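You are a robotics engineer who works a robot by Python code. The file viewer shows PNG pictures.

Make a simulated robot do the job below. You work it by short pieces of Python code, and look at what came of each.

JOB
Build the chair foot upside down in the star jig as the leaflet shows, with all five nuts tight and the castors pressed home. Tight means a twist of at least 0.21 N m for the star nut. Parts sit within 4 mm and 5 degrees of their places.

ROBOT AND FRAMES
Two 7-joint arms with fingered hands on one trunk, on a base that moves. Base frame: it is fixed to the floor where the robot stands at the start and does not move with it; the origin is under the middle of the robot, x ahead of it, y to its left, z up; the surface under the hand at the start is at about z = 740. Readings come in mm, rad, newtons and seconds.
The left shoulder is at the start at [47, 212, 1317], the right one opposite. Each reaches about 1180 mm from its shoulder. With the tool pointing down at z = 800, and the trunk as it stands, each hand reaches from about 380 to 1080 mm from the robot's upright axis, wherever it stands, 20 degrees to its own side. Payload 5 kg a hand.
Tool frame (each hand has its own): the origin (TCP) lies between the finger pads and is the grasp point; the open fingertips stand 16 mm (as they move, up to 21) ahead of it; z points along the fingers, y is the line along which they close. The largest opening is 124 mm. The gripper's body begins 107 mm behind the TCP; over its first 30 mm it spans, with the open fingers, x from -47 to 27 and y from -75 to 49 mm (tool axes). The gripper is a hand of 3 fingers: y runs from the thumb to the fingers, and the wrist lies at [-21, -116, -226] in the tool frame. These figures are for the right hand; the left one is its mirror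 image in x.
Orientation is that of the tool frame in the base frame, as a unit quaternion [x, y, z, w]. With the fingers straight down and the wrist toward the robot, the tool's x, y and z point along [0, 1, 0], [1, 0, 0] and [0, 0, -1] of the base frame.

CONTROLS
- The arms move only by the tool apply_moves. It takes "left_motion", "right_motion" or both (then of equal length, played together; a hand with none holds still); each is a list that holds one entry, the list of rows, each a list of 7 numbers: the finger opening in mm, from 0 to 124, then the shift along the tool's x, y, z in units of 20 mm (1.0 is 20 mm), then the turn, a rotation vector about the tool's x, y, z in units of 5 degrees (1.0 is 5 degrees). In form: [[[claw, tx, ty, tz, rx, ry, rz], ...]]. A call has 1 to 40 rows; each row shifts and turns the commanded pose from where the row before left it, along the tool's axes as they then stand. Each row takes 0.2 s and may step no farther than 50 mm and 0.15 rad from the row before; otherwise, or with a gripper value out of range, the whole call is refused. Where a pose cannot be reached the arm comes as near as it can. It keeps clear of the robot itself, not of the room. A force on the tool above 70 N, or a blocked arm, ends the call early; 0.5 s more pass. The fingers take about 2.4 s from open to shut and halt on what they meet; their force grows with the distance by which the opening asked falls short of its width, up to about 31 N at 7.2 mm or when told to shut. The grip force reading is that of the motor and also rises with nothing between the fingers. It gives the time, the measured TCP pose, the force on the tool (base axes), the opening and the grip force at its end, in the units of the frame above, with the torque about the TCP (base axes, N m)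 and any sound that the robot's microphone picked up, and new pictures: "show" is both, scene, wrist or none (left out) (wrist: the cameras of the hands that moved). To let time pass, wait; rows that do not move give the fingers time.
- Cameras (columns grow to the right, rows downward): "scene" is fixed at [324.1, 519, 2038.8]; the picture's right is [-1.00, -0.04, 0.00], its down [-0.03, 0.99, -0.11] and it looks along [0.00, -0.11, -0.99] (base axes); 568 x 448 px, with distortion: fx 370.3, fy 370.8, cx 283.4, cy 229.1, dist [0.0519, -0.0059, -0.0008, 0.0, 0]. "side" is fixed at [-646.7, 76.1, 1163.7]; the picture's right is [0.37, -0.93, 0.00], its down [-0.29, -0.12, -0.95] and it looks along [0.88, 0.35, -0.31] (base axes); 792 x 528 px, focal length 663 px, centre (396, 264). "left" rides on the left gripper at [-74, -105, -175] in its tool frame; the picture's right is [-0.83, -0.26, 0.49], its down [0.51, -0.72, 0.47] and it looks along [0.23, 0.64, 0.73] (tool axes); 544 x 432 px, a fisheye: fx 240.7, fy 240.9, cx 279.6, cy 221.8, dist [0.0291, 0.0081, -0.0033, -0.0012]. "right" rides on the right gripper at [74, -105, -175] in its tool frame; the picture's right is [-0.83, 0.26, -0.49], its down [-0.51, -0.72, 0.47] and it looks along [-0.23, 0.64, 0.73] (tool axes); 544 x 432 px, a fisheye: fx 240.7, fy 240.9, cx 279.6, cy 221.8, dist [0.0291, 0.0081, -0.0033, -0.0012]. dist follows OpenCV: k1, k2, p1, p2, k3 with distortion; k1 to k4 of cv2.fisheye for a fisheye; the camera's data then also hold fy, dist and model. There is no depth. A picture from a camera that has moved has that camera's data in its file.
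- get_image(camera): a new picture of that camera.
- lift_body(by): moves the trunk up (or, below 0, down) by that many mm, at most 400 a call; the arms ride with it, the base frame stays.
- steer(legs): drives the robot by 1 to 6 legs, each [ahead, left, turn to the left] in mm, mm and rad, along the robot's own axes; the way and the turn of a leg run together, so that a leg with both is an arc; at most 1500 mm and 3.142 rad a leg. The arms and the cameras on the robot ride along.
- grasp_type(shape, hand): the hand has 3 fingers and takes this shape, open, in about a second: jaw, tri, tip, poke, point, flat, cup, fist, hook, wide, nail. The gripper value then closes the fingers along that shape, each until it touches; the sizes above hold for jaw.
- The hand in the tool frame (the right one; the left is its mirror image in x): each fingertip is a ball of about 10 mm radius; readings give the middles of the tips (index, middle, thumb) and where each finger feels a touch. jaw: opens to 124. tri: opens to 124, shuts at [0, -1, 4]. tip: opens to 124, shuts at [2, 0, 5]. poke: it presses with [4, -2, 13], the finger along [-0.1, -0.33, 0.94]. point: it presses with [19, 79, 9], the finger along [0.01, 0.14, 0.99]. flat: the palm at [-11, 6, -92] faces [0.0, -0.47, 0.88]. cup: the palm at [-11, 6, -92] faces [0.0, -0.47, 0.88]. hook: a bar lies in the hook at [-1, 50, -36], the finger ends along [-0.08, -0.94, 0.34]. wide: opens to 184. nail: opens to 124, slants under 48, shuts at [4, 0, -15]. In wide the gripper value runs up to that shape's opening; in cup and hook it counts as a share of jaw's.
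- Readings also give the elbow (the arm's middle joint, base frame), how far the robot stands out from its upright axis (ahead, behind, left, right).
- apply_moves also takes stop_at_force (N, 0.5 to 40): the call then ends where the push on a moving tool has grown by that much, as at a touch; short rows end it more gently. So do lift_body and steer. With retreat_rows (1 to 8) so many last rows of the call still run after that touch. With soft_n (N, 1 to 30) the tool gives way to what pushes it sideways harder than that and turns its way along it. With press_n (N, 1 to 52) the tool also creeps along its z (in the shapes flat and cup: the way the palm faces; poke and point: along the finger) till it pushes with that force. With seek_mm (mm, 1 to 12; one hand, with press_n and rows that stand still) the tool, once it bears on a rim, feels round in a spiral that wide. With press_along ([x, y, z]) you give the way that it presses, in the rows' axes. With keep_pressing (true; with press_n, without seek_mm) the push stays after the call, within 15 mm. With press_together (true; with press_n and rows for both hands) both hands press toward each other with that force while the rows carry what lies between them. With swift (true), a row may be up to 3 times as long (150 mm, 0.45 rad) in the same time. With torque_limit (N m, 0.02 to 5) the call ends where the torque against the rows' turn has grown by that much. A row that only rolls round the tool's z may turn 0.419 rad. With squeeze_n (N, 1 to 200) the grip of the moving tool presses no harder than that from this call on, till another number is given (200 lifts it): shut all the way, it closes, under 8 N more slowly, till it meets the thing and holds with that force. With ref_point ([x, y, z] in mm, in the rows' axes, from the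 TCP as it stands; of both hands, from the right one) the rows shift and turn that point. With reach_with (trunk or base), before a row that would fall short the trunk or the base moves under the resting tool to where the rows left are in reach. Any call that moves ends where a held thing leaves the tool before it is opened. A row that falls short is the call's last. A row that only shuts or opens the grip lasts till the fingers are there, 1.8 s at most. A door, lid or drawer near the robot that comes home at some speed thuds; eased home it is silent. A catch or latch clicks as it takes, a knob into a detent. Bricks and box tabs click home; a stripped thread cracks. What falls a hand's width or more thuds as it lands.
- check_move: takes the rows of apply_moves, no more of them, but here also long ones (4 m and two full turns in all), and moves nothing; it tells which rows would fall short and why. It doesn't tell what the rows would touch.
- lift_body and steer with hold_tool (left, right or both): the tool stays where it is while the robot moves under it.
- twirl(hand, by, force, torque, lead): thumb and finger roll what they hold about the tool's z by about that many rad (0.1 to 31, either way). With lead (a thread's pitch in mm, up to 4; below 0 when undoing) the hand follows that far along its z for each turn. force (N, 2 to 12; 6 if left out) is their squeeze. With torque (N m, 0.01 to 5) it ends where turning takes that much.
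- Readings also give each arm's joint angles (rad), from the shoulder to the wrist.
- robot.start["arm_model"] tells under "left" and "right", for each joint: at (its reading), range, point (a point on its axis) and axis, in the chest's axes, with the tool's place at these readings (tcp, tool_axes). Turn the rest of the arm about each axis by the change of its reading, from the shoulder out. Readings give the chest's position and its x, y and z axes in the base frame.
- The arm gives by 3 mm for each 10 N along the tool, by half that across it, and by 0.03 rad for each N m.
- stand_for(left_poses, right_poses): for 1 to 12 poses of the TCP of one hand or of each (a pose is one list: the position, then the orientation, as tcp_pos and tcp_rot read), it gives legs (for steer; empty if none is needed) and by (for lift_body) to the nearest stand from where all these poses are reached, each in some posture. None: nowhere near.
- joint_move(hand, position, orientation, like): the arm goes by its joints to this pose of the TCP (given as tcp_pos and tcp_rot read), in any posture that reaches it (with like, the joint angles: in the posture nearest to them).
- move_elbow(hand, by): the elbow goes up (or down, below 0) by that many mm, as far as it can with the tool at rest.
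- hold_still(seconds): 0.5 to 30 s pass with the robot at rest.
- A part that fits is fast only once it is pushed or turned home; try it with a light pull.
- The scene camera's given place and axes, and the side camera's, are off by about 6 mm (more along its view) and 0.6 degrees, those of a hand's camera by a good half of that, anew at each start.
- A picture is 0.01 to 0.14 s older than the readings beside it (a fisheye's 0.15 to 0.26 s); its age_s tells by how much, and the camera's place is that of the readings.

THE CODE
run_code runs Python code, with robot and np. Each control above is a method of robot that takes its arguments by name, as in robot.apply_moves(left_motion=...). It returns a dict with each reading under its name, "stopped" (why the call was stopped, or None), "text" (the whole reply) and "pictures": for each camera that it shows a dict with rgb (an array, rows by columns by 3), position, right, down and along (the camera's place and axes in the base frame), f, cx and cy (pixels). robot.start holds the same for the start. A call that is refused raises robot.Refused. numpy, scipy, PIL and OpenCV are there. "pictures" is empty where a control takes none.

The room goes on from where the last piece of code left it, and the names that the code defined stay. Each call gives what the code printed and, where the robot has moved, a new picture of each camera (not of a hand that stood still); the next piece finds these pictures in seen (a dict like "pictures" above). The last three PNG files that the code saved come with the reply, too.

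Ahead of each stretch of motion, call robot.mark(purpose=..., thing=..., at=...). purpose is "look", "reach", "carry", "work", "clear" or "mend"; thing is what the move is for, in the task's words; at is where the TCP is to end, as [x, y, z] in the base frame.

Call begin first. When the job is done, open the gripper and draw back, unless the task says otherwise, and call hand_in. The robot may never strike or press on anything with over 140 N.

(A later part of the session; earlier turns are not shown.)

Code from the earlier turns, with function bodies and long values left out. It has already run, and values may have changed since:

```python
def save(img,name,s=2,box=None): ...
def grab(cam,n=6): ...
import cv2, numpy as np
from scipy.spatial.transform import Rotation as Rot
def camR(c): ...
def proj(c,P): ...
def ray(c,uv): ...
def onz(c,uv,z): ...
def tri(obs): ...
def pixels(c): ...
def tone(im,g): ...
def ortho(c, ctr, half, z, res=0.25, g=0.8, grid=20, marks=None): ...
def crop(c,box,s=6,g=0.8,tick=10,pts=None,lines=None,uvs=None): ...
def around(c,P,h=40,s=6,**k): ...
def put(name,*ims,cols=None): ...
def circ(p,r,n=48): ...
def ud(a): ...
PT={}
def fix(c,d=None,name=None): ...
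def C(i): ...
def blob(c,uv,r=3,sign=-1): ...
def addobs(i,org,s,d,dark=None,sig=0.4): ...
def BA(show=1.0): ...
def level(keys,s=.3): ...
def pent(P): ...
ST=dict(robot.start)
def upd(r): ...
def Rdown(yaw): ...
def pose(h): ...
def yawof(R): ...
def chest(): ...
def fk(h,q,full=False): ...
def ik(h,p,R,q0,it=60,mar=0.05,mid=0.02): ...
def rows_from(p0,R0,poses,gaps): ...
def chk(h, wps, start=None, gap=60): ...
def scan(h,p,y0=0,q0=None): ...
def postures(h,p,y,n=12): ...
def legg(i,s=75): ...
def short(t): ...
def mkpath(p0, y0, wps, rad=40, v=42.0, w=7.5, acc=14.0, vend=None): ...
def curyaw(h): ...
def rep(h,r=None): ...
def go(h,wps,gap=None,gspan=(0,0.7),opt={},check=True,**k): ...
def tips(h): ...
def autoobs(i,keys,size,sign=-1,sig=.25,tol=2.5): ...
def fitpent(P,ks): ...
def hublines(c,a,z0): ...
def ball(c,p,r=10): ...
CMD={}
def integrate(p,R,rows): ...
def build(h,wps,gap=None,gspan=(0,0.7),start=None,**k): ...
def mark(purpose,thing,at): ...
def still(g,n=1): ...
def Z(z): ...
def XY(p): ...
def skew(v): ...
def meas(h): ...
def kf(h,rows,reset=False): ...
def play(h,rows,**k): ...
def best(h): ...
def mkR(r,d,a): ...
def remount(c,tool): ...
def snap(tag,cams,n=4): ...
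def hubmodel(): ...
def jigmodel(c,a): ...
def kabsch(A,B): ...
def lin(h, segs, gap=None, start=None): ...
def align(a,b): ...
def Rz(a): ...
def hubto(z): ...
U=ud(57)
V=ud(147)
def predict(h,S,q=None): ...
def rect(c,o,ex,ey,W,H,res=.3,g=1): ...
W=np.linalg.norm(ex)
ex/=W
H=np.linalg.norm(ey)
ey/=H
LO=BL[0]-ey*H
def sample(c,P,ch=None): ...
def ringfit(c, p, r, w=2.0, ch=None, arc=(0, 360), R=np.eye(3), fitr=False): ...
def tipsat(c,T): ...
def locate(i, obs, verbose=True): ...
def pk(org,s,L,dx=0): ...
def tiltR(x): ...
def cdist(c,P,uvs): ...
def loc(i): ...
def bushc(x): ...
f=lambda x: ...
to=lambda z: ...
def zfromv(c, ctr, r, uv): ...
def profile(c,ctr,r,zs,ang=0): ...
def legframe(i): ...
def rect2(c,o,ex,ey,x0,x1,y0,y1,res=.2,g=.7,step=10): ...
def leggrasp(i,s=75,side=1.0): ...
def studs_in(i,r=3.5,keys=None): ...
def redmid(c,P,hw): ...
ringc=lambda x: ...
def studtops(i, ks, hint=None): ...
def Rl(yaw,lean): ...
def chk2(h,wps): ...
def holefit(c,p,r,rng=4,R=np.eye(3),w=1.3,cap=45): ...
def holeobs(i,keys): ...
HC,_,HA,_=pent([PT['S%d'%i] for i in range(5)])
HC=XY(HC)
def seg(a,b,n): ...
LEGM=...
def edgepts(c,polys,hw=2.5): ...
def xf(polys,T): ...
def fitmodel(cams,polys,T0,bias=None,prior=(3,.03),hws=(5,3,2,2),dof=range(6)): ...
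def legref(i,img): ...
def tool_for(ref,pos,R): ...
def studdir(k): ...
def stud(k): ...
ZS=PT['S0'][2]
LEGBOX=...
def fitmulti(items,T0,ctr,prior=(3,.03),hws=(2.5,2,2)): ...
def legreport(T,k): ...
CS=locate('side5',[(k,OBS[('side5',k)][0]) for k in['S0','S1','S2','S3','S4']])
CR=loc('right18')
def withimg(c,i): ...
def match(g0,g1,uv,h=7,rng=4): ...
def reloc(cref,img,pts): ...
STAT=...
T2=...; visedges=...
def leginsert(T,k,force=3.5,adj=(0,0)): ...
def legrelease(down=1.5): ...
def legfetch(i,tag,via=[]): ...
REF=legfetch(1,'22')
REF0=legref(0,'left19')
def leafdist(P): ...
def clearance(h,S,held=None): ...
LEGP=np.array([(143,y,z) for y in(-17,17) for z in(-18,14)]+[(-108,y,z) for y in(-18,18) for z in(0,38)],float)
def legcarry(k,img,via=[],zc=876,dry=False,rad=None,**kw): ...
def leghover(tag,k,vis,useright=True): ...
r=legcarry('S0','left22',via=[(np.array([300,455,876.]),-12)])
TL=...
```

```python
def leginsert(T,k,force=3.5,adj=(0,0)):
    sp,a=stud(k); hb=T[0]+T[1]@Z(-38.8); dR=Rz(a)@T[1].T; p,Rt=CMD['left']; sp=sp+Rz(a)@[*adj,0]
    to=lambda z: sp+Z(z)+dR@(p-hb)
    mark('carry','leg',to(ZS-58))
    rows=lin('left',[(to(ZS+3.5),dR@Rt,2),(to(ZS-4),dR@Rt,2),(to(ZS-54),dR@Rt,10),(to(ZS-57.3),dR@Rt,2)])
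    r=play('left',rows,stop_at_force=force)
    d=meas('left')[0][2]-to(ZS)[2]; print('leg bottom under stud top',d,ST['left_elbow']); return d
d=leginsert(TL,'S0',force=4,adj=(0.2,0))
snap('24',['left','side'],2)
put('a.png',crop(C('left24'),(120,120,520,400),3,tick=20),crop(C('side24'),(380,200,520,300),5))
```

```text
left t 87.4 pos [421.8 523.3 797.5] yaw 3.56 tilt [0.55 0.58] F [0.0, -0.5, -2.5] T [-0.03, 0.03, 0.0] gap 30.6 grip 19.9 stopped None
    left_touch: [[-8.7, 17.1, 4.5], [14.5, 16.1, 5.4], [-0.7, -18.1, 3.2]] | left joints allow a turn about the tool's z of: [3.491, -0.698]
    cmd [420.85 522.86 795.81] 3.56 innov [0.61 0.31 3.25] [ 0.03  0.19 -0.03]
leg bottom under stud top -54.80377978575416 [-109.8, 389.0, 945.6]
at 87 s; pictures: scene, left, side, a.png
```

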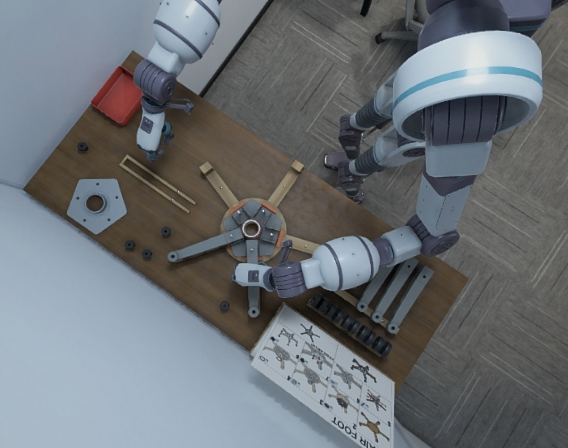

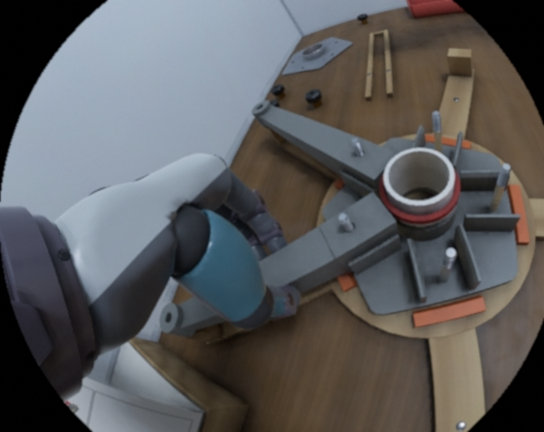

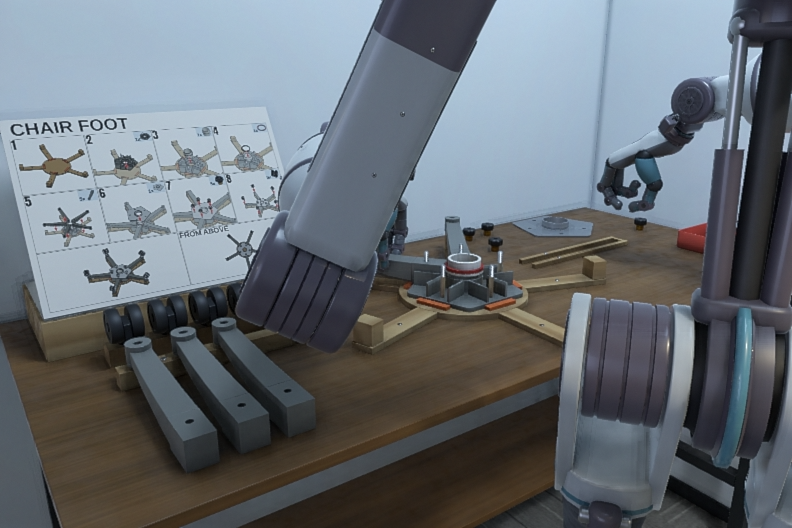

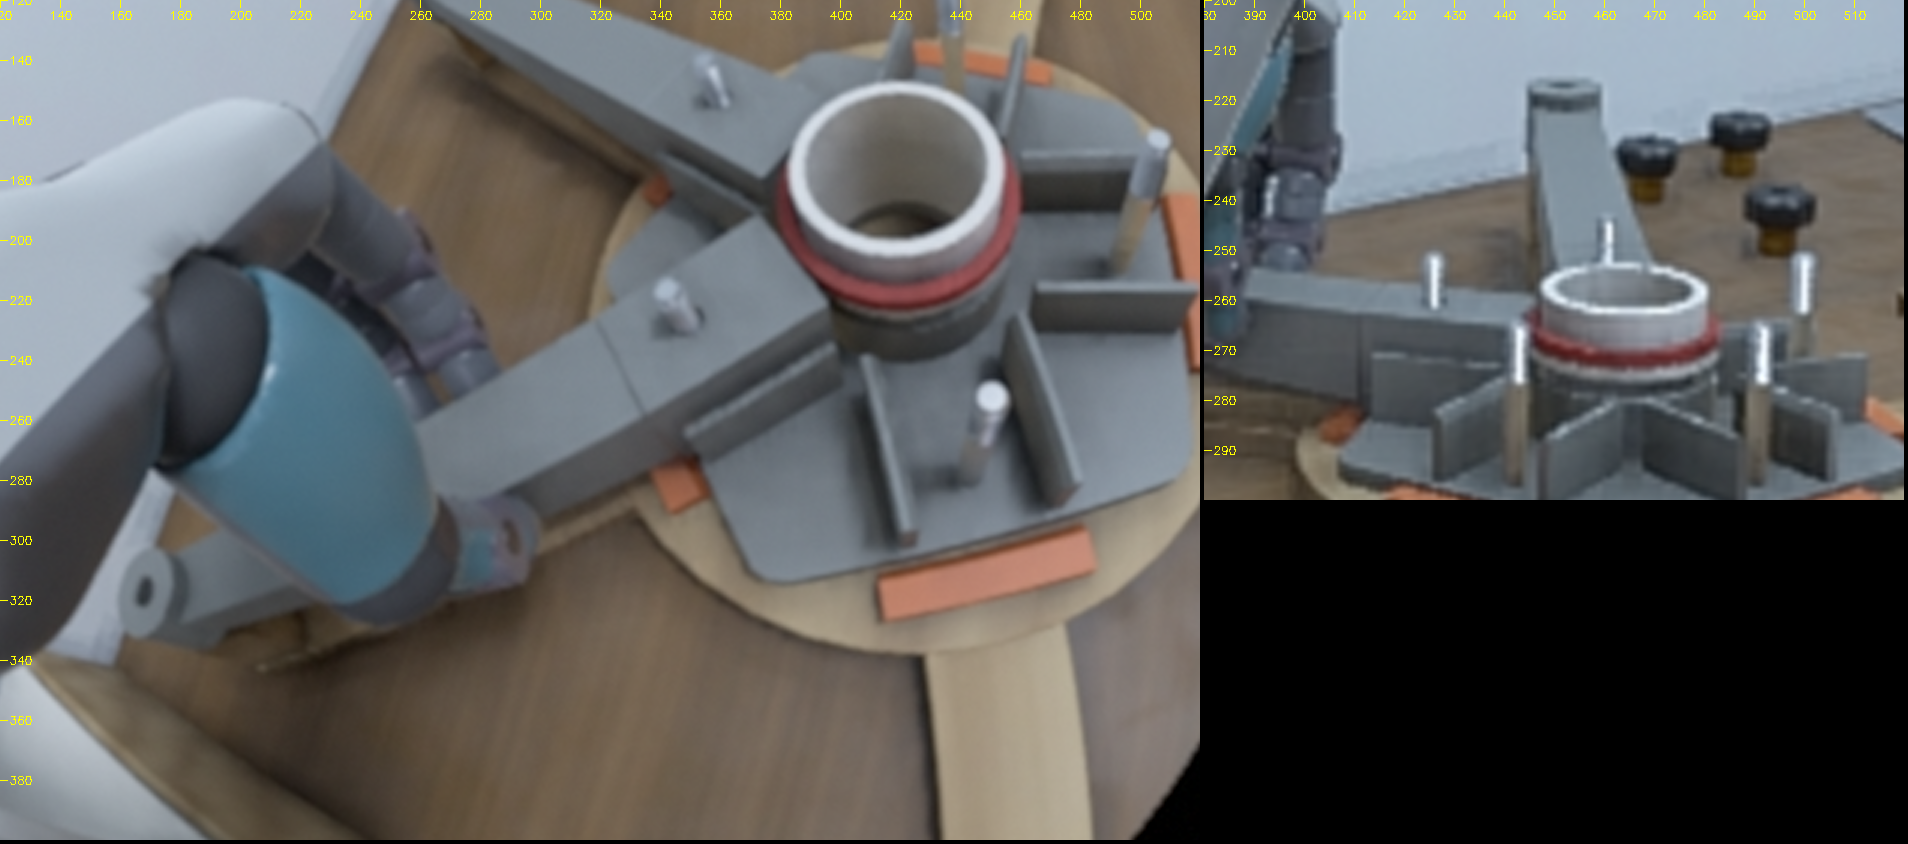

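```python
legrelease(2.0)
REF=legfetch(2,'25')
assert ST['left_finger_gap']>24
r=legcarry('S2','left25')
if r: TL=leghover('26','S2',['S1','S0','S4','S3'])
```

```text
left t 89.1 pos [420.3 523.4 794.4] yaw 3.56 tilt [0.47 0.66] F [-0.5, 0.1, 0.6] T [0.0, -0.01, 0.0] gap 42.1 grip 0.0 stopped None
    left joints allow a turn about the tool's z of: [3.491, -0.698]
    cmd [420.74 522.8  793.92] 3.56 innov [-0.43 -0.31  0.64] [-0.    0.23  0.04]
left t 93.0 pos [ -8.5 516.9 797.7] yaw -32.77 tilt [-0.05 -0.16] F [0.2, -0.5, 0.0] T [-0.03, -0.02, 0.03] gap 42.6 grip 0.0 stopped None
    left joints allow a turn about the tool's z of: [2.793, -1.222]
    cmd [ -7.96 515.95 799.63] -32.77 innov [-0.86  1.31 -1.4 ] [-0.09  0.    0.21]
seen offset [1.46 0.96 0.  ]
left t 95.0 pos [ -7.3 516.5 775.6] yaw -32.77 tilt [-0.05 -0.16] F [-0.4, -0.1, 0.5] T [0.03, 0.0, 0.02] gap 29.3 grip 18.5 stopped None
    left_touch: [[-8.4, 15.4, 4.9], -, [-0.5, -19.3, 4.4]] | left joints allow a turn about the tool's z of: [2.967, -1.222]
    cmd [ -7.1  516.25 776.92] -32.77 innov [-0.98  0.13 -0.38] [-0.08  0.03  0.22]
[[-9.0, 24.0, 4.8], [15.7, 24.5, 5.2], [-0.2, -28.1, 4.1]]
fit n 72 med 0.32 d [ 1.27 -0.45  0.  ] [ 0.    0.   -0.31]
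joint [(85, 0.12)] [0.26 1.37 1.26] [-0.09 -0.22  0.37]
[522.51 269.07 858.77] -140.13720932818308 23 {'held': 116, 'hand': 190, 'arm': 158, 'wall': 195}
left t 100.1 pos [525.2 268.9 859.6] yaw -140.21 tilt [0.05 0.1 ] F [0.0, -0.4, -2.8] T [0.0, -0.01, -0.03] gap 27.5 grip 19.5 stopped None
    left_touch: [[-8.9, 16.6, 5.8], [16.2, 15.4, 5.0], [-0.4, -18.6, 3.8]] | left joints allow a turn about the tool's z of: [1.571, -4.538]
    cmd [522.81 269.06 859.16] -140.21 innov [ 2.11 -0.02  2.19] [ 0.13 -0.04 -0.08]
[234.1, 531.0, 1097.8]
S1 [-0.01 -0.56] 34; S0 [ 3.9  -3.47] 5; S4 [ 4.54 -2.69] 14; S3 [-0.86 -1.12] 27; 
left26 shift [-0.81 -0.79 -2.38] [ 0.01  0.21 -0.17] res 2.0
reloc right26 11 [ 0.6  -0.25  0.75] [-0.06  0.07 -0.03] 0.03
joint [(83, 0.12)] [ 2.09 -0.32  1.95] [ 0.67 -0.13 -0.29]
hole bottom - stud top [ 2.16  1.61 10.73] along/across [ 0.15  2.69 10.73] rot err [ 0.65  0.71 -0.72]
joint [(60, 0.25), (40, 0.25)] [ 0.49  0.06 -1.65] [ 0.74 -1.67  0.36]
hole bottom - stud top [3.2  1.91 9.09] along/across [0.58 3.68 9.09] rot err [ 2.41  0.22 -0.35]
joint [(82, 0.13), (59, 0.35), (40, 0.4)] [-0.43 -0.45 -1.4 ] [-0.2  -0.49  0.26]
hole bottom - stud top [1.89 1.09 9.33] along/across [0.37 2.15 9.33] rot err [ 0.9   0.24 -0.46]
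at 100 s; pictures: scene, left, side, a.png, b.png
```

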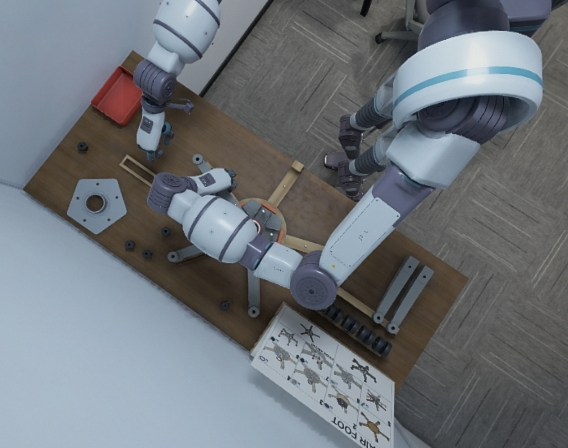

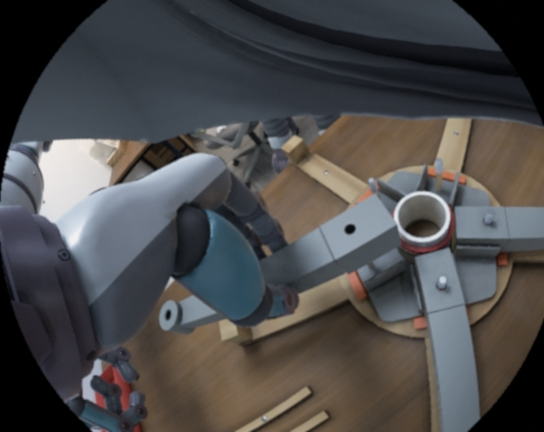

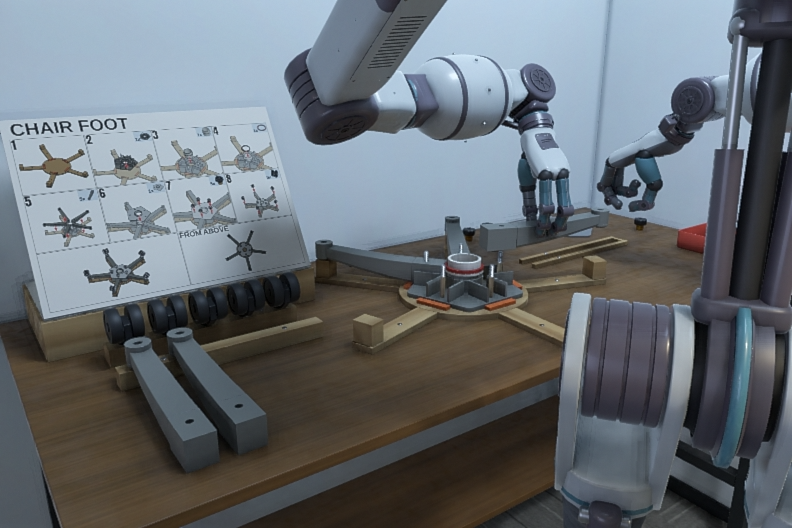

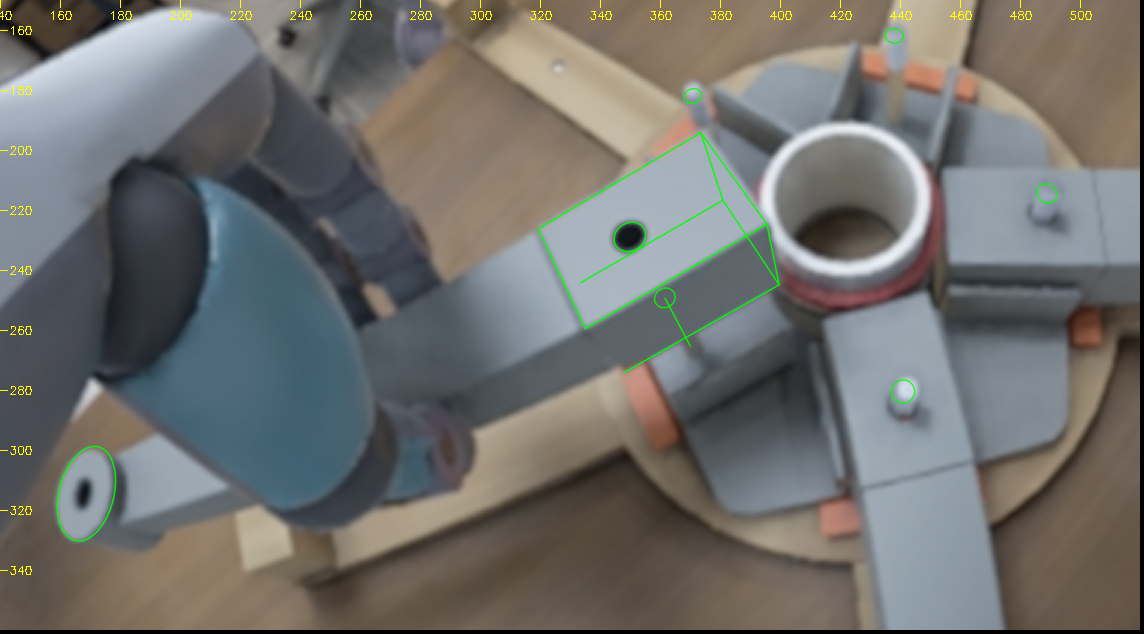

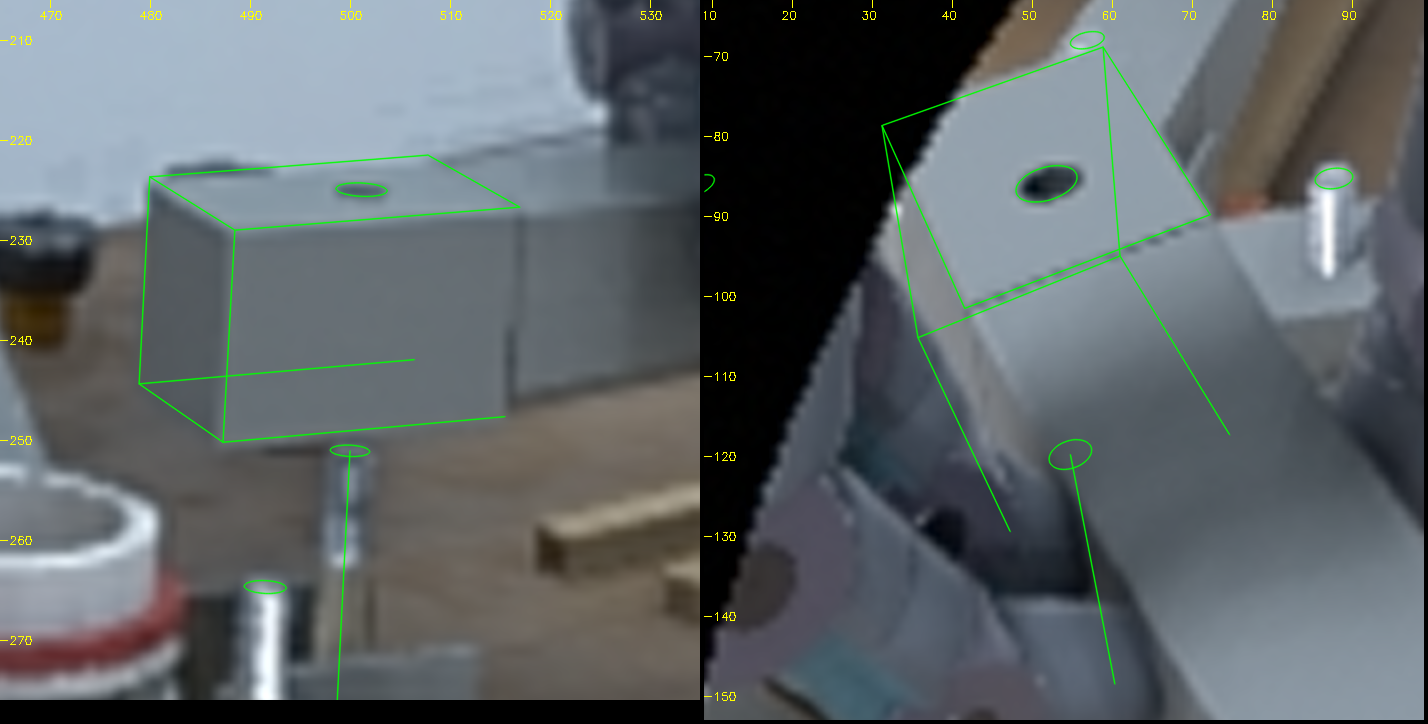

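```python
c=C('left26')
put('a.png',*[around(c,PT[k],14,14,tick=5,g=1.2) for k in['S1','S0','S4','S3','J3','J4']],cols=3)
for k in['S1','S0','S4','S3','J3','J4']: print(k,proj(c,PT[k]),np.round(proj(c,PT[k]))-14)
```

```text
S1 [442.93 279.66] [429. 266.]
S0 [490.92 212.71] [477. 199.]
S4 [439.24 159.97] [425. 146.]
S3 [371.57 180.45] [358. 166.]
J3 [326.4  171.67] [312. 158.]
J4 [456.16 132.15] [442. 118.]
at 100 s; pictures: a.png
```

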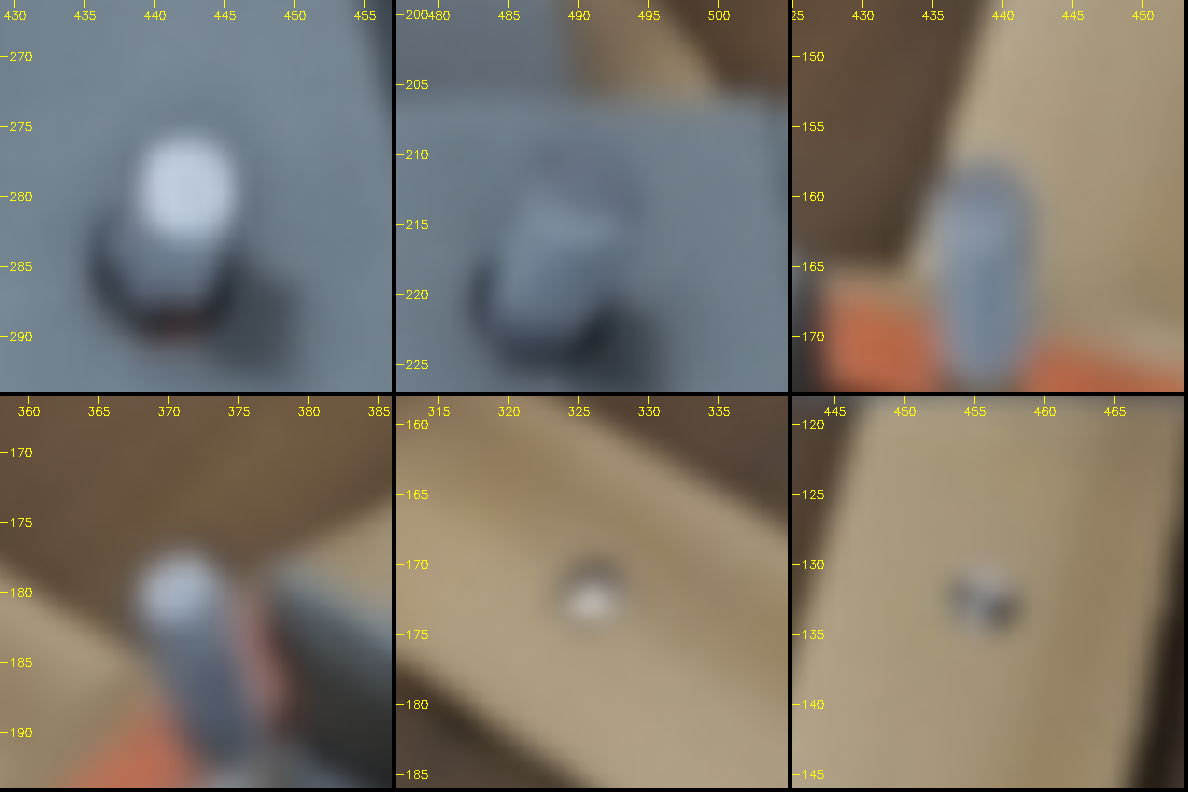

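```python
def picks6(c,keys,L):
    out=[]
    for j,(k,p) in enumerate(zip(keys,L)):
        if p is None: continue
        o=np.round(proj(c,PT[k]))-14; out.append((k,o+(np.array(p)-[396*(j%3),396*(j//3)])/14))
    return out
def legfit(tag,k,obs,useright=True):
    cl=locate('left'+tag,obs); cs=withimg(CS,'side'+tag)
    t,M=REF['cam']; T0=(cl['position']+camR(cl)@t,camR(cl)@M)
    T1=fitmulti([(cl,LEGM,REF0['bias'])],T0,Z(-20),hws=(4,2.5,2)); legreport(T1,k)
    it=[(cs,visedges(cs,T1),None)]
    if useright: cr=reloc(CR,'right'+tag,STAT); it+=[(cr,visedges(cr,T1),None)]
    legreport(fitmulti(it,T1,Z(-20),prior=(1.5,.015)),k)
    T=fitmulti([(cl,LEGM,REF0['bias'])]+it,T1,Z(-20)); legreport(T,k); return T
TL=legfit('26','S2',picks6(c,['S1','S0','S4','S3','J3','J4'],[(188,186),(588,181),(987,197),(178,587),(591,590),(985,599)]))
```

```text
left26 shift [0.36 0.61 0.  ] [ 0.06  0.04 -0.02] res 0.54
joint [(83, 0.12)] [ 2.09 -0.31  1.96] [ 0.67 -0.13 -0.29]
hole bottom - stud top [2.35 0.56 7.9 ] along/across [1.08 2.16 7.9 ] rot err [ 0.56  0.5  -0.76]
reloc right26 11 [ 0.6  -0.25  0.75] [-0.06  0.07 -0.03] 0.03
joint [(60, 0.26), (40, 0.25)] [0.28 1.03 1.12] [ 0.84 -1.5   0.36]
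hole bottom - stud top [3.12 1.86 9.04] along/across [0.57 3.58 9.04] rot err [ 2.25  0.2  -0.4 ]
joint [(83, 0.13), (60, 0.26), (41, 0.51)] [0.32 0.42 0.8 ] [ 0.31 -0.01 -0.1 ]
hole bottom - stud top [2.67 1.07 8.71] along/across [0.88 2.74 8.71] rot err [ 0.76  0.73 -0.86]
at 100 s; pictures: none, as the robot has not moved
```

```python
d=leginsert(TL,'S2',force=4,adj=(0,-0.2))
snap('27',['left','side'],2)
put('a.png',crop(C('left27'),(120,120,520,400),3,tick=20),crop(C('side27'),(420,200,620,300),4))
```

```text
left t 102.5 pos [520.  267.  830.3] yaw -139.55 tilt [-0.12 -1.08] F [0.4, -0.5, -1.2] T [0.03, 0.02, -0.06] gap 27.5 grip 19.9 stopped stopped in row 10 (left hand): the force on the tool changed by as much as was asked; the commanded pose now lies on the row's line, as far along as the tool got
    left_touch: [[-8.4, 16.0, 5.4], [15.2, 16.0, 5.8], [-0.8, -17.6, 3.4]] | left joints allow a turn about the tool's z of: [1.571, -4.712] | stopped in row 10 (left hand): the force on the tool changed by as much as was asked; the commanded pose now lies on the row's line, as far along as the tool got
    cmd [520.31 266.81 830.6 ] -139.55 innov [-0.62 -2.38 36.48] [-0.08  0.04 -0.24]
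leg bottom under stud top -20.822435004205204 [230.6, 525.2, 1087.8]
at 102 s; pictures: scene, left, side
```

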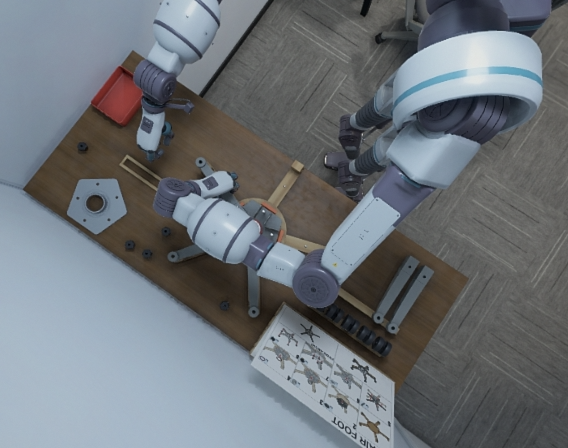

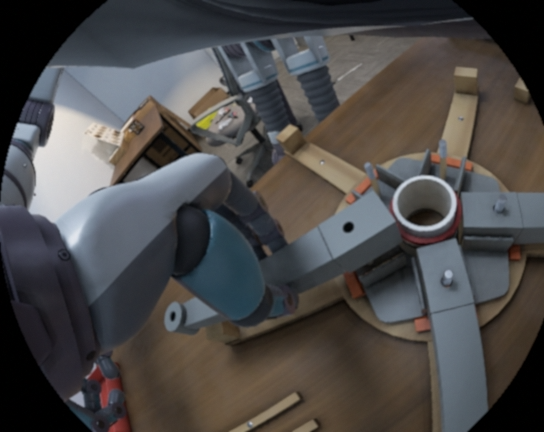

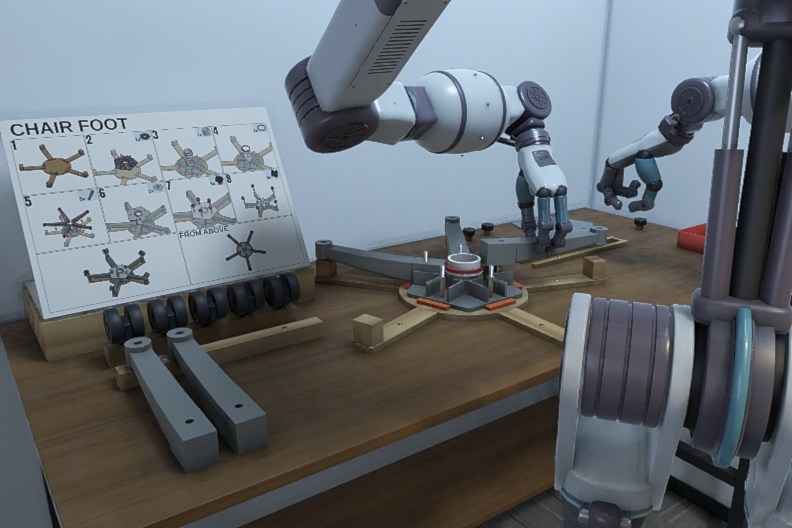

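```python
snap('27',['left','side','right'],4)
c=C('left27')
put('a.png',*[around(c,PT[k],14,14,tick=5,g=1.2) for k in['S1','S0','S4','S3','J3','J4']],cols=3)
t,M=REF['cam']; T0=(c['position']+camR(c)@t,camR(c)@M)
T0=(T0[0]+Z(4),T0[1]@Rot.from_euler('y',3,degrees=True).as_matrix())
T1=fitmulti([(c,LEGM,REF0['bias'])],T0,Z(-20),hws=(6,4,2.5,2),prior=(5,.06)); legreport(T1,'S2')
cs=withimg(CS,'side27'); L=xf(LEGBOX,T1)+[[PT['S2'],PT['S2']-Z(50)]]
put('b.png',crop(c,(140,150,520,360),3,tick=20,lines=L),crop(cs,(470,210,620,290),6,lines=L),cols=1)
```

```text
joint [(83, 0.11)] [3.03 0.19 2.56] [ 1.56 -0.6  -0.57]
hole bottom - stud top [ -1.97  -0.77 -16.89] along/across [ -0.67  -2.01 -16.89] rot err [ 0.68  3.01 -0.27]
at 102 s; pictures: a.png, b.png
```

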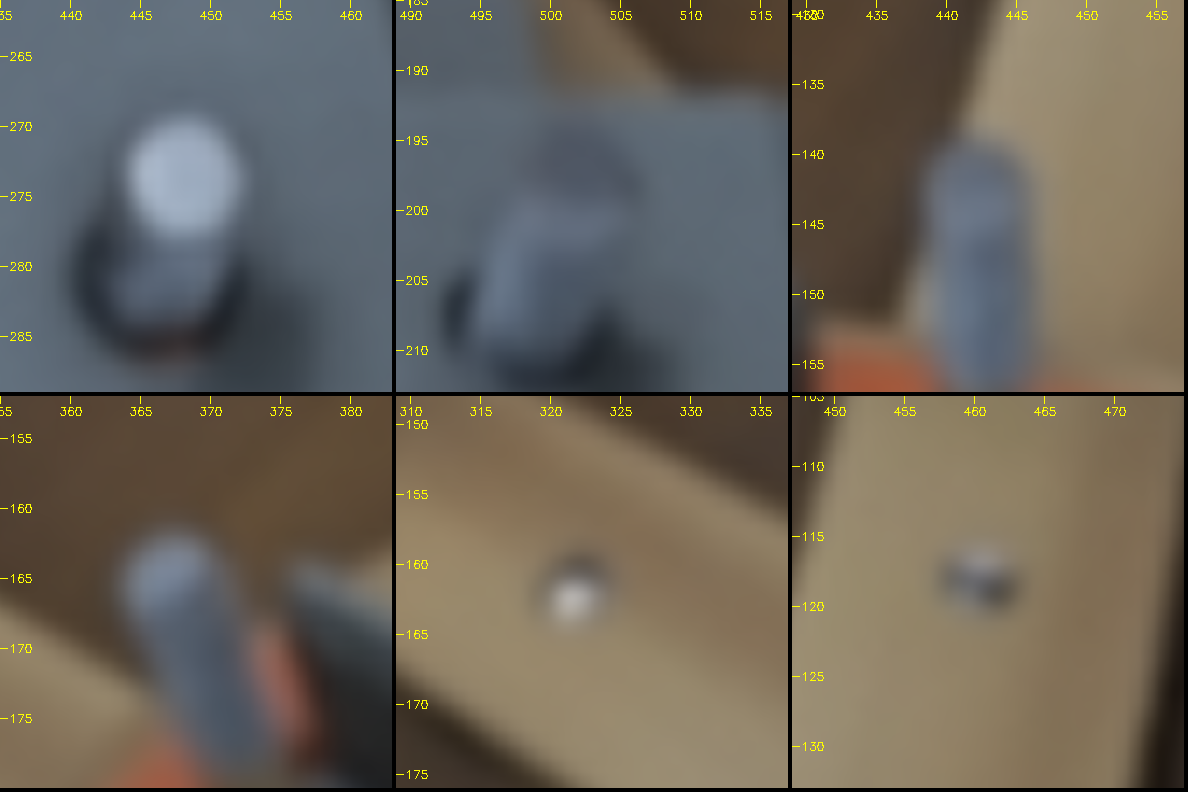

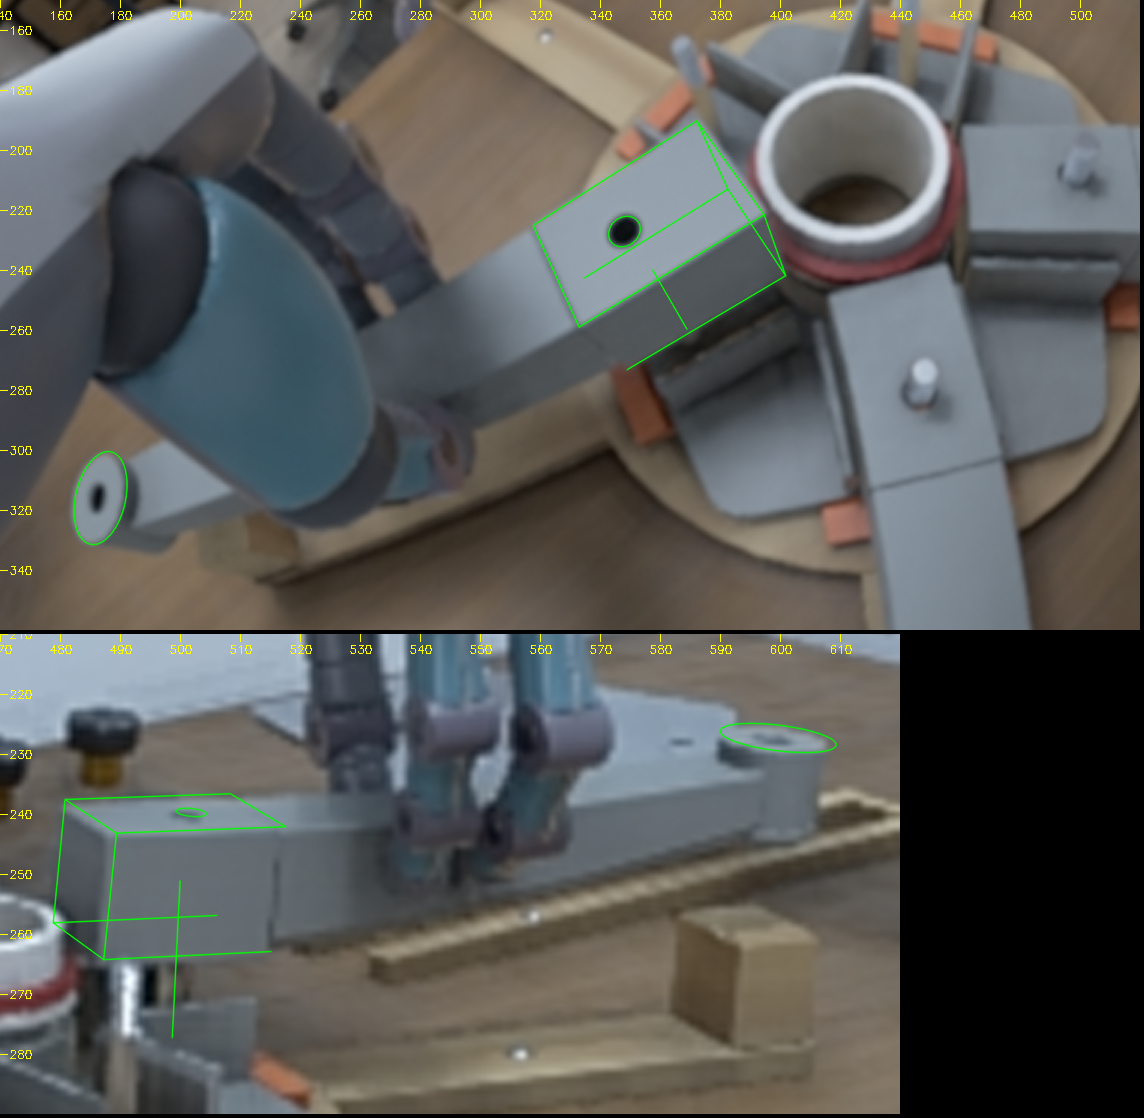

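```python
obs=picks6(c,['S1','S0','S4','S3','J3','J4'],[(185,177),(579,158),(980,174),(169,573),(574,589),(981,579)])
cl=locate('left27',obs); cr=reloc(CR,'right27',STAT)
T1=fitmulti([(cl,LEGM,REF0['bias'])],T1,Z(-20),hws=(4,2.5,2),prior=(5,.06)); legreport(T1,'S2')
legreport(fitmulti([(cs,visedges(cs,T1),None),(cr,visedges(cr,T1),None)],T1,Z(-20),prior=(1.5,.015)),'S2')
TL=fitmulti([(cl,LEGM,REF0['bias']),(cs,visedges(cs,T1),None),(cr,visedges(cr,T1),None)],T1,Z(-20)); legreport(TL,'S2')
q,rr,s=ringfit(cl,HC+Z(809.6),26.6,2.3,fitr=True); print('sleeve',q-HC,rr,(q-HC)@ud(stud('S2')[1]))
e=TL[0]+TL[1]@[-33.5,0,-38.8]; print('end edge r',(e-HC)@ud(stud('S2')[1]),e[2])
put('a.png',crop(cl,(360,160,480,270),8),crop(cs,(440,230,520,290),10))
```

```text
left27 shift [1.21 1.46 0.38] [0.06 0.06 0.06] res 0.82
reloc right27 9 [ 0.44 -0.05  0.7 ] [-0.04  0.02 -0.01] 0.05
joint [(83, 0.12)] [ 0.68  1.07 -1.41] [ 0.09  0.01 -0.13]
hole bottom - stud top [ -1.29   0.33 -18.3 ] along/across [ -1.08  -0.78 -18.3 ] rot err [ 0.73  3.09 -0.4 ]
joint [(60, 0.23), (46, 0.39)] [-0.86  0.25  0.28] [-1.08 -0.01  0.05]
hole bottom - stud top [ -2.15   0.22 -18.03] along/across [ -1.55  -1.51 -18.03] rot err [ 0.05  2.25 -0.36]
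joint [(83, 0.12), (59, 0.25), (46, 0.75)] [-0.15 -0.01 -0.15] [-0.13  0.05  0.03]
hole bottom - stud top [ -1.46   0.28 -18.45] along/across [ -1.15  -0.94 -18.45] rot err [ 0.62  3.02 -0.37]
sleeve [  0.    0.  809.6] 26.6 0.0
end edge r 35.39489781630538 798.4114164880817
at 102 s; pictures: a.png
```

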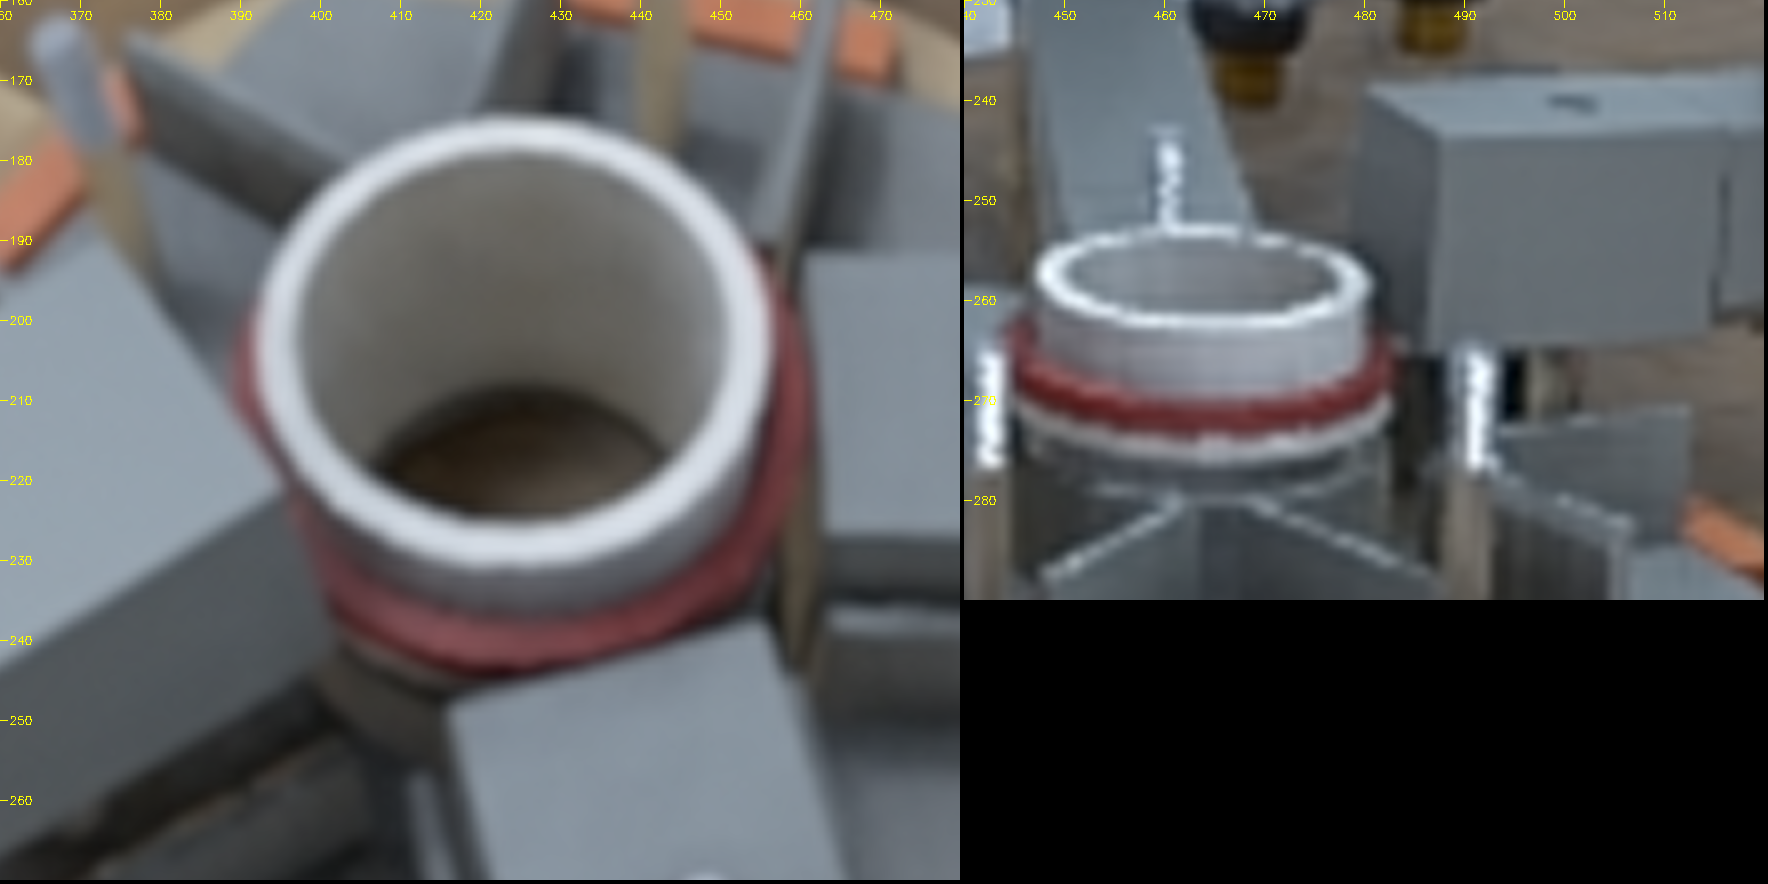

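```python
sp,a=stud('S2'); hb=TL[0]+TL[1]@Z(-38.8)
dR=Rot.from_rotvec(Rot.from_matrix(Rz(a)@TL[1].T).as_rotvec()*.95).as_matrix(); p,Rt=CMD['left']; sp=sp+Rz(a)@[0.9,0,0]
to=lambda z: sp+Z(z)+dR@(p-hb)
mark('mend','leg',to(ZS-58))
rows=lin('left',[(to(ZS-17.5),dR@Rt,3),(to(ZS-54),dR@Rt,8),(to(ZS-57.3),dR@Rt,2)])
r=play('left',rows,stop_at_force=5)
print('depth',meas('left')[0][2]-to(ZS)[2])
snap('28',['left','side'],2)
put('a.png',crop(C('left28'),(120,120,520,400),3,tick=20),crop(C('side28'),(420,200,620,300),4))
```

```text
left t 105.8 pos [522.5 269.9 796.4] yaw -139.01 tilt [ 1.56 -3.48] F [0.0, 0.4, -2.1] T [-0.02, -0.04, -0.08] gap 26.2 grip 20.1 stopped stopped in row 13 (left hand): the force on the tool changed by as much as was asked; the commanded pose now lies on the row's line, as far along as the tool got
    left_touch: [[-8.3, 16.1, 4.6], [14.5, 16.3, 3.8], [0.1, -18.4, 4.6]] | left joints allow a turn about the tool's z of: [1.571, -4.712] | stopped in row 13 (left hand): the force on the tool changed by as much as was asked; the commanded pose now lies on the row's line, as far along as the tool got
    cmd [521.89 269.45 797.22] -139.01 innov [0.05 1.72 1.71] [ 0.09 -0.24  0.08]
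depth -56.220706974299446
at 106 s; pictures: scene, left, side
```

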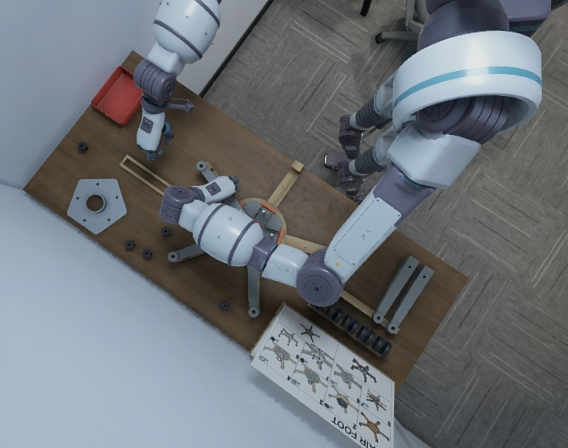

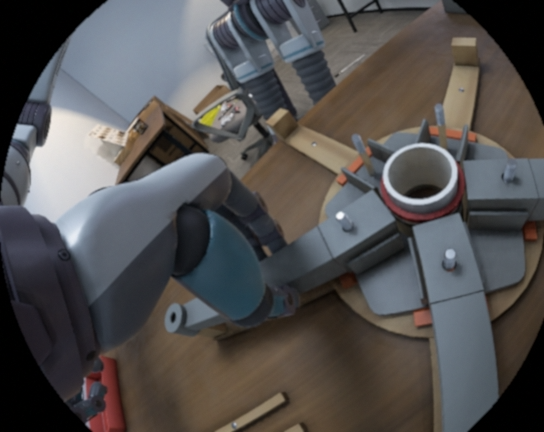

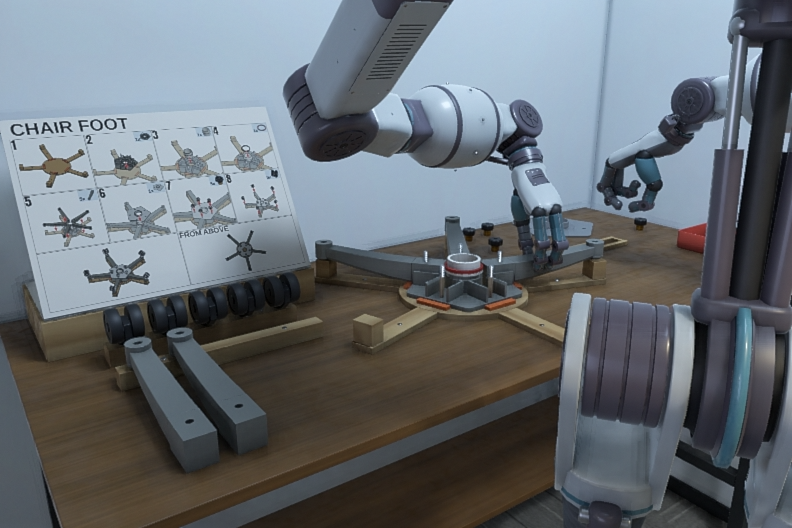

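```python
def leginsert(T,k,force=4.5,adj=(0,0),out=1.1):
    sp,a=stud(k); hb=T[0]+T[1]@Z(-38.8); dR=Rz(a)@T[1].T; p,Rt=CMD['left']; sp=sp+Rz(a)@[*adj,0]
    to=lambda z,o=0: sp+o*ud(a)+Z(z)+dR@(p-hb)
    mark('carry','leg',to(ZS-58))
    rows=lin('left',[(to(ZS+3.5,.2),dR@Rt,2),(to(ZS-4,.2),dR@Rt,2),(to(ZS-14,out),dR@Rt,2),(to(ZS-54,out*.8),dR@Rt,8),(to(ZS-57.3,out*.6),dR@Rt,2)])
    r=play('left',rows,stop_at_force=force)
    d=meas('left')[0][2]-to(ZS)[2]; print('leg bottom under stud top',d,ST['left_elbow']); return d
legrelease(1.5)
REF=legfetch(3,'29')
assert ST['left_finger_gap']>24
r=legcarry('S3','left29',dry=True)
```

```text
left t 107.5 pos [522.4 270.5 794.6] yaw -139.12 tilt [ 1.51 -3.59] F [-0.3, 0.0, -0.3] T [-0.04, -0.01, 0.01] gap 42.7 grip 0.1 stopped None
    left joints allow a turn about the tool's z of: [1.571, -4.712]
    cmd [522.01 269.96 795.19] -139.12 innov [ 0.2   0.87 -0.92] [ 0.03 -0.03  0.1 ]
left t 112.7 pos [-59.7 548.3 800.1] yaw -33.03 tilt [-0.01  0.26] F [0.7, -0.2, 0.6] T [0.01, -0.02, 0.01] gap 42.1 grip 0.1 stopped None
    left joints allow a turn about the tool's z of: [4.014, -0.349]
    cmd [-58.88 548.25 800.6 ] -33.03 innov [-1.32  0.04  0.87] [ 0.28 -0.04  0.03]
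seen offset [-3.67  1.43  0.  ]
left t 114.8 pos [-59.9 550.3 776.9] yaw -33.03 tilt [ 0.11 -0.2 ] F [-0.1, 0.5, -0.1] T [-0.07, -0.02, -0.01] gap 29.9 grip 20.0 stopped None
    left_touch: [[-9.1, 17.9, 4.9], [14.8, 17.5, 5.6], [0.2, -16.7, 3.2]] | left joints allow a turn about the tool's z of: [4.189, -0.175]
    cmd [-60.42 549.53 776.88] -33.03 innov [ 0.26  0.97 -0.01] [-0.18 -0.08  0.03]
[[-9.8, 24.3, 5.6], [15.0, 23.6, 4.9], [0.1, -25.1, 2.7]]
fit n 84 med 0.25 d [-1.81  2.46  0.  ] [0.  0.  0.5]
joint [(84, 0.12)] [0.01 0.04 0.1 ] [ 0.01 -0.19  0.06]
[352.57 259.18 860.01] -212.7700891346597 31 {'held': 117, 'hand': 223, 'arm': 179, 'wall': 167}
every row is in reach
left fingertips at the last pose, as now bent (base frame): [[336.0, 280.0, 854.0], [324.0, 259.0, 854.0], [373.0, 245.0, 856.0]]
at 115 s; pictures: scene, left, side
```

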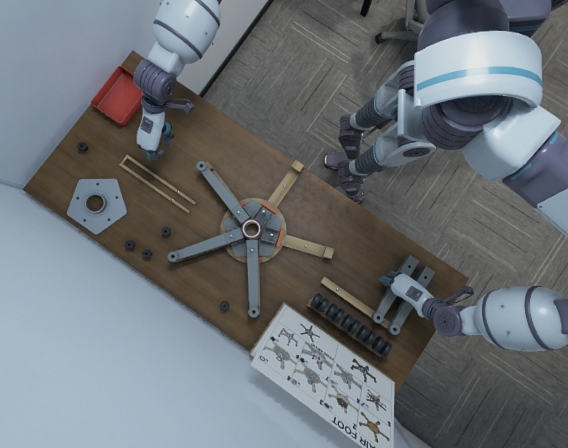

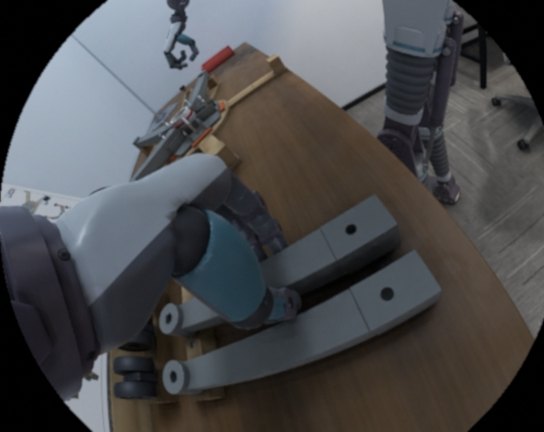

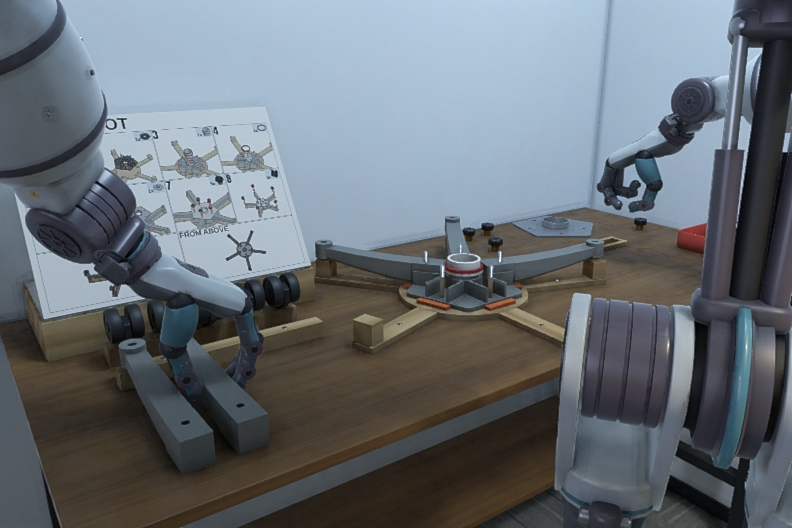

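```python
print(ST['left_joint angles'],ST['left_elbow'])
r=legcarry('S3','left29')
if r:
    snap('30',['left','side','right','scene']); c=C('left30'); K6=['S2','S1','S0','S4','J4','J3']
    put('a.png',*[around(c,PT[k],14,14,tick=5,g=1.2) for k in K6],cols=3); print(ST['left_joint angles'])
```

```text
[1.616, 2.464, -2.562, 1.934, 2.426, -0.513, -2.056] [-355.6, 527.5, 1376.7]
joint [(84, 0.12)] [0.01 0.04 0.1 ] [ 0.01 -0.19  0.06]
[352.57 259.18 860.01] -212.7700891346597 31 {'held': 117, 'hand': 223, 'arm': 179, 'wall': 167}
left t 121.4 pos [353.2 258.1 860.8] yaw -212.77 tilt [0.1  0.05] F [0.2, 0.3, -2.2] T [0.0, 0.01, -0.01] gap 28.5 grip 20.8 stopped None
    left_touch: [[-7.9, 17.2, 4.9], [16.0, 16.7, 4.8], [1.7, -17.4, 3.2]] | left joints allow a turn about the tool's z of: [1.222, -2.618]
    cmd [352.82 259.02 860.33] -212.77 innov [ 1.31 -0.81  1.25] [ 0.06 -0.16  0.02]
[309.9, 565.2, 1253.7]
[1.358, 0.901, -1.857, 2.101, 1.496, -1.709, -2.436]
at 121 s; pictures: scene, left, side, a.png
```

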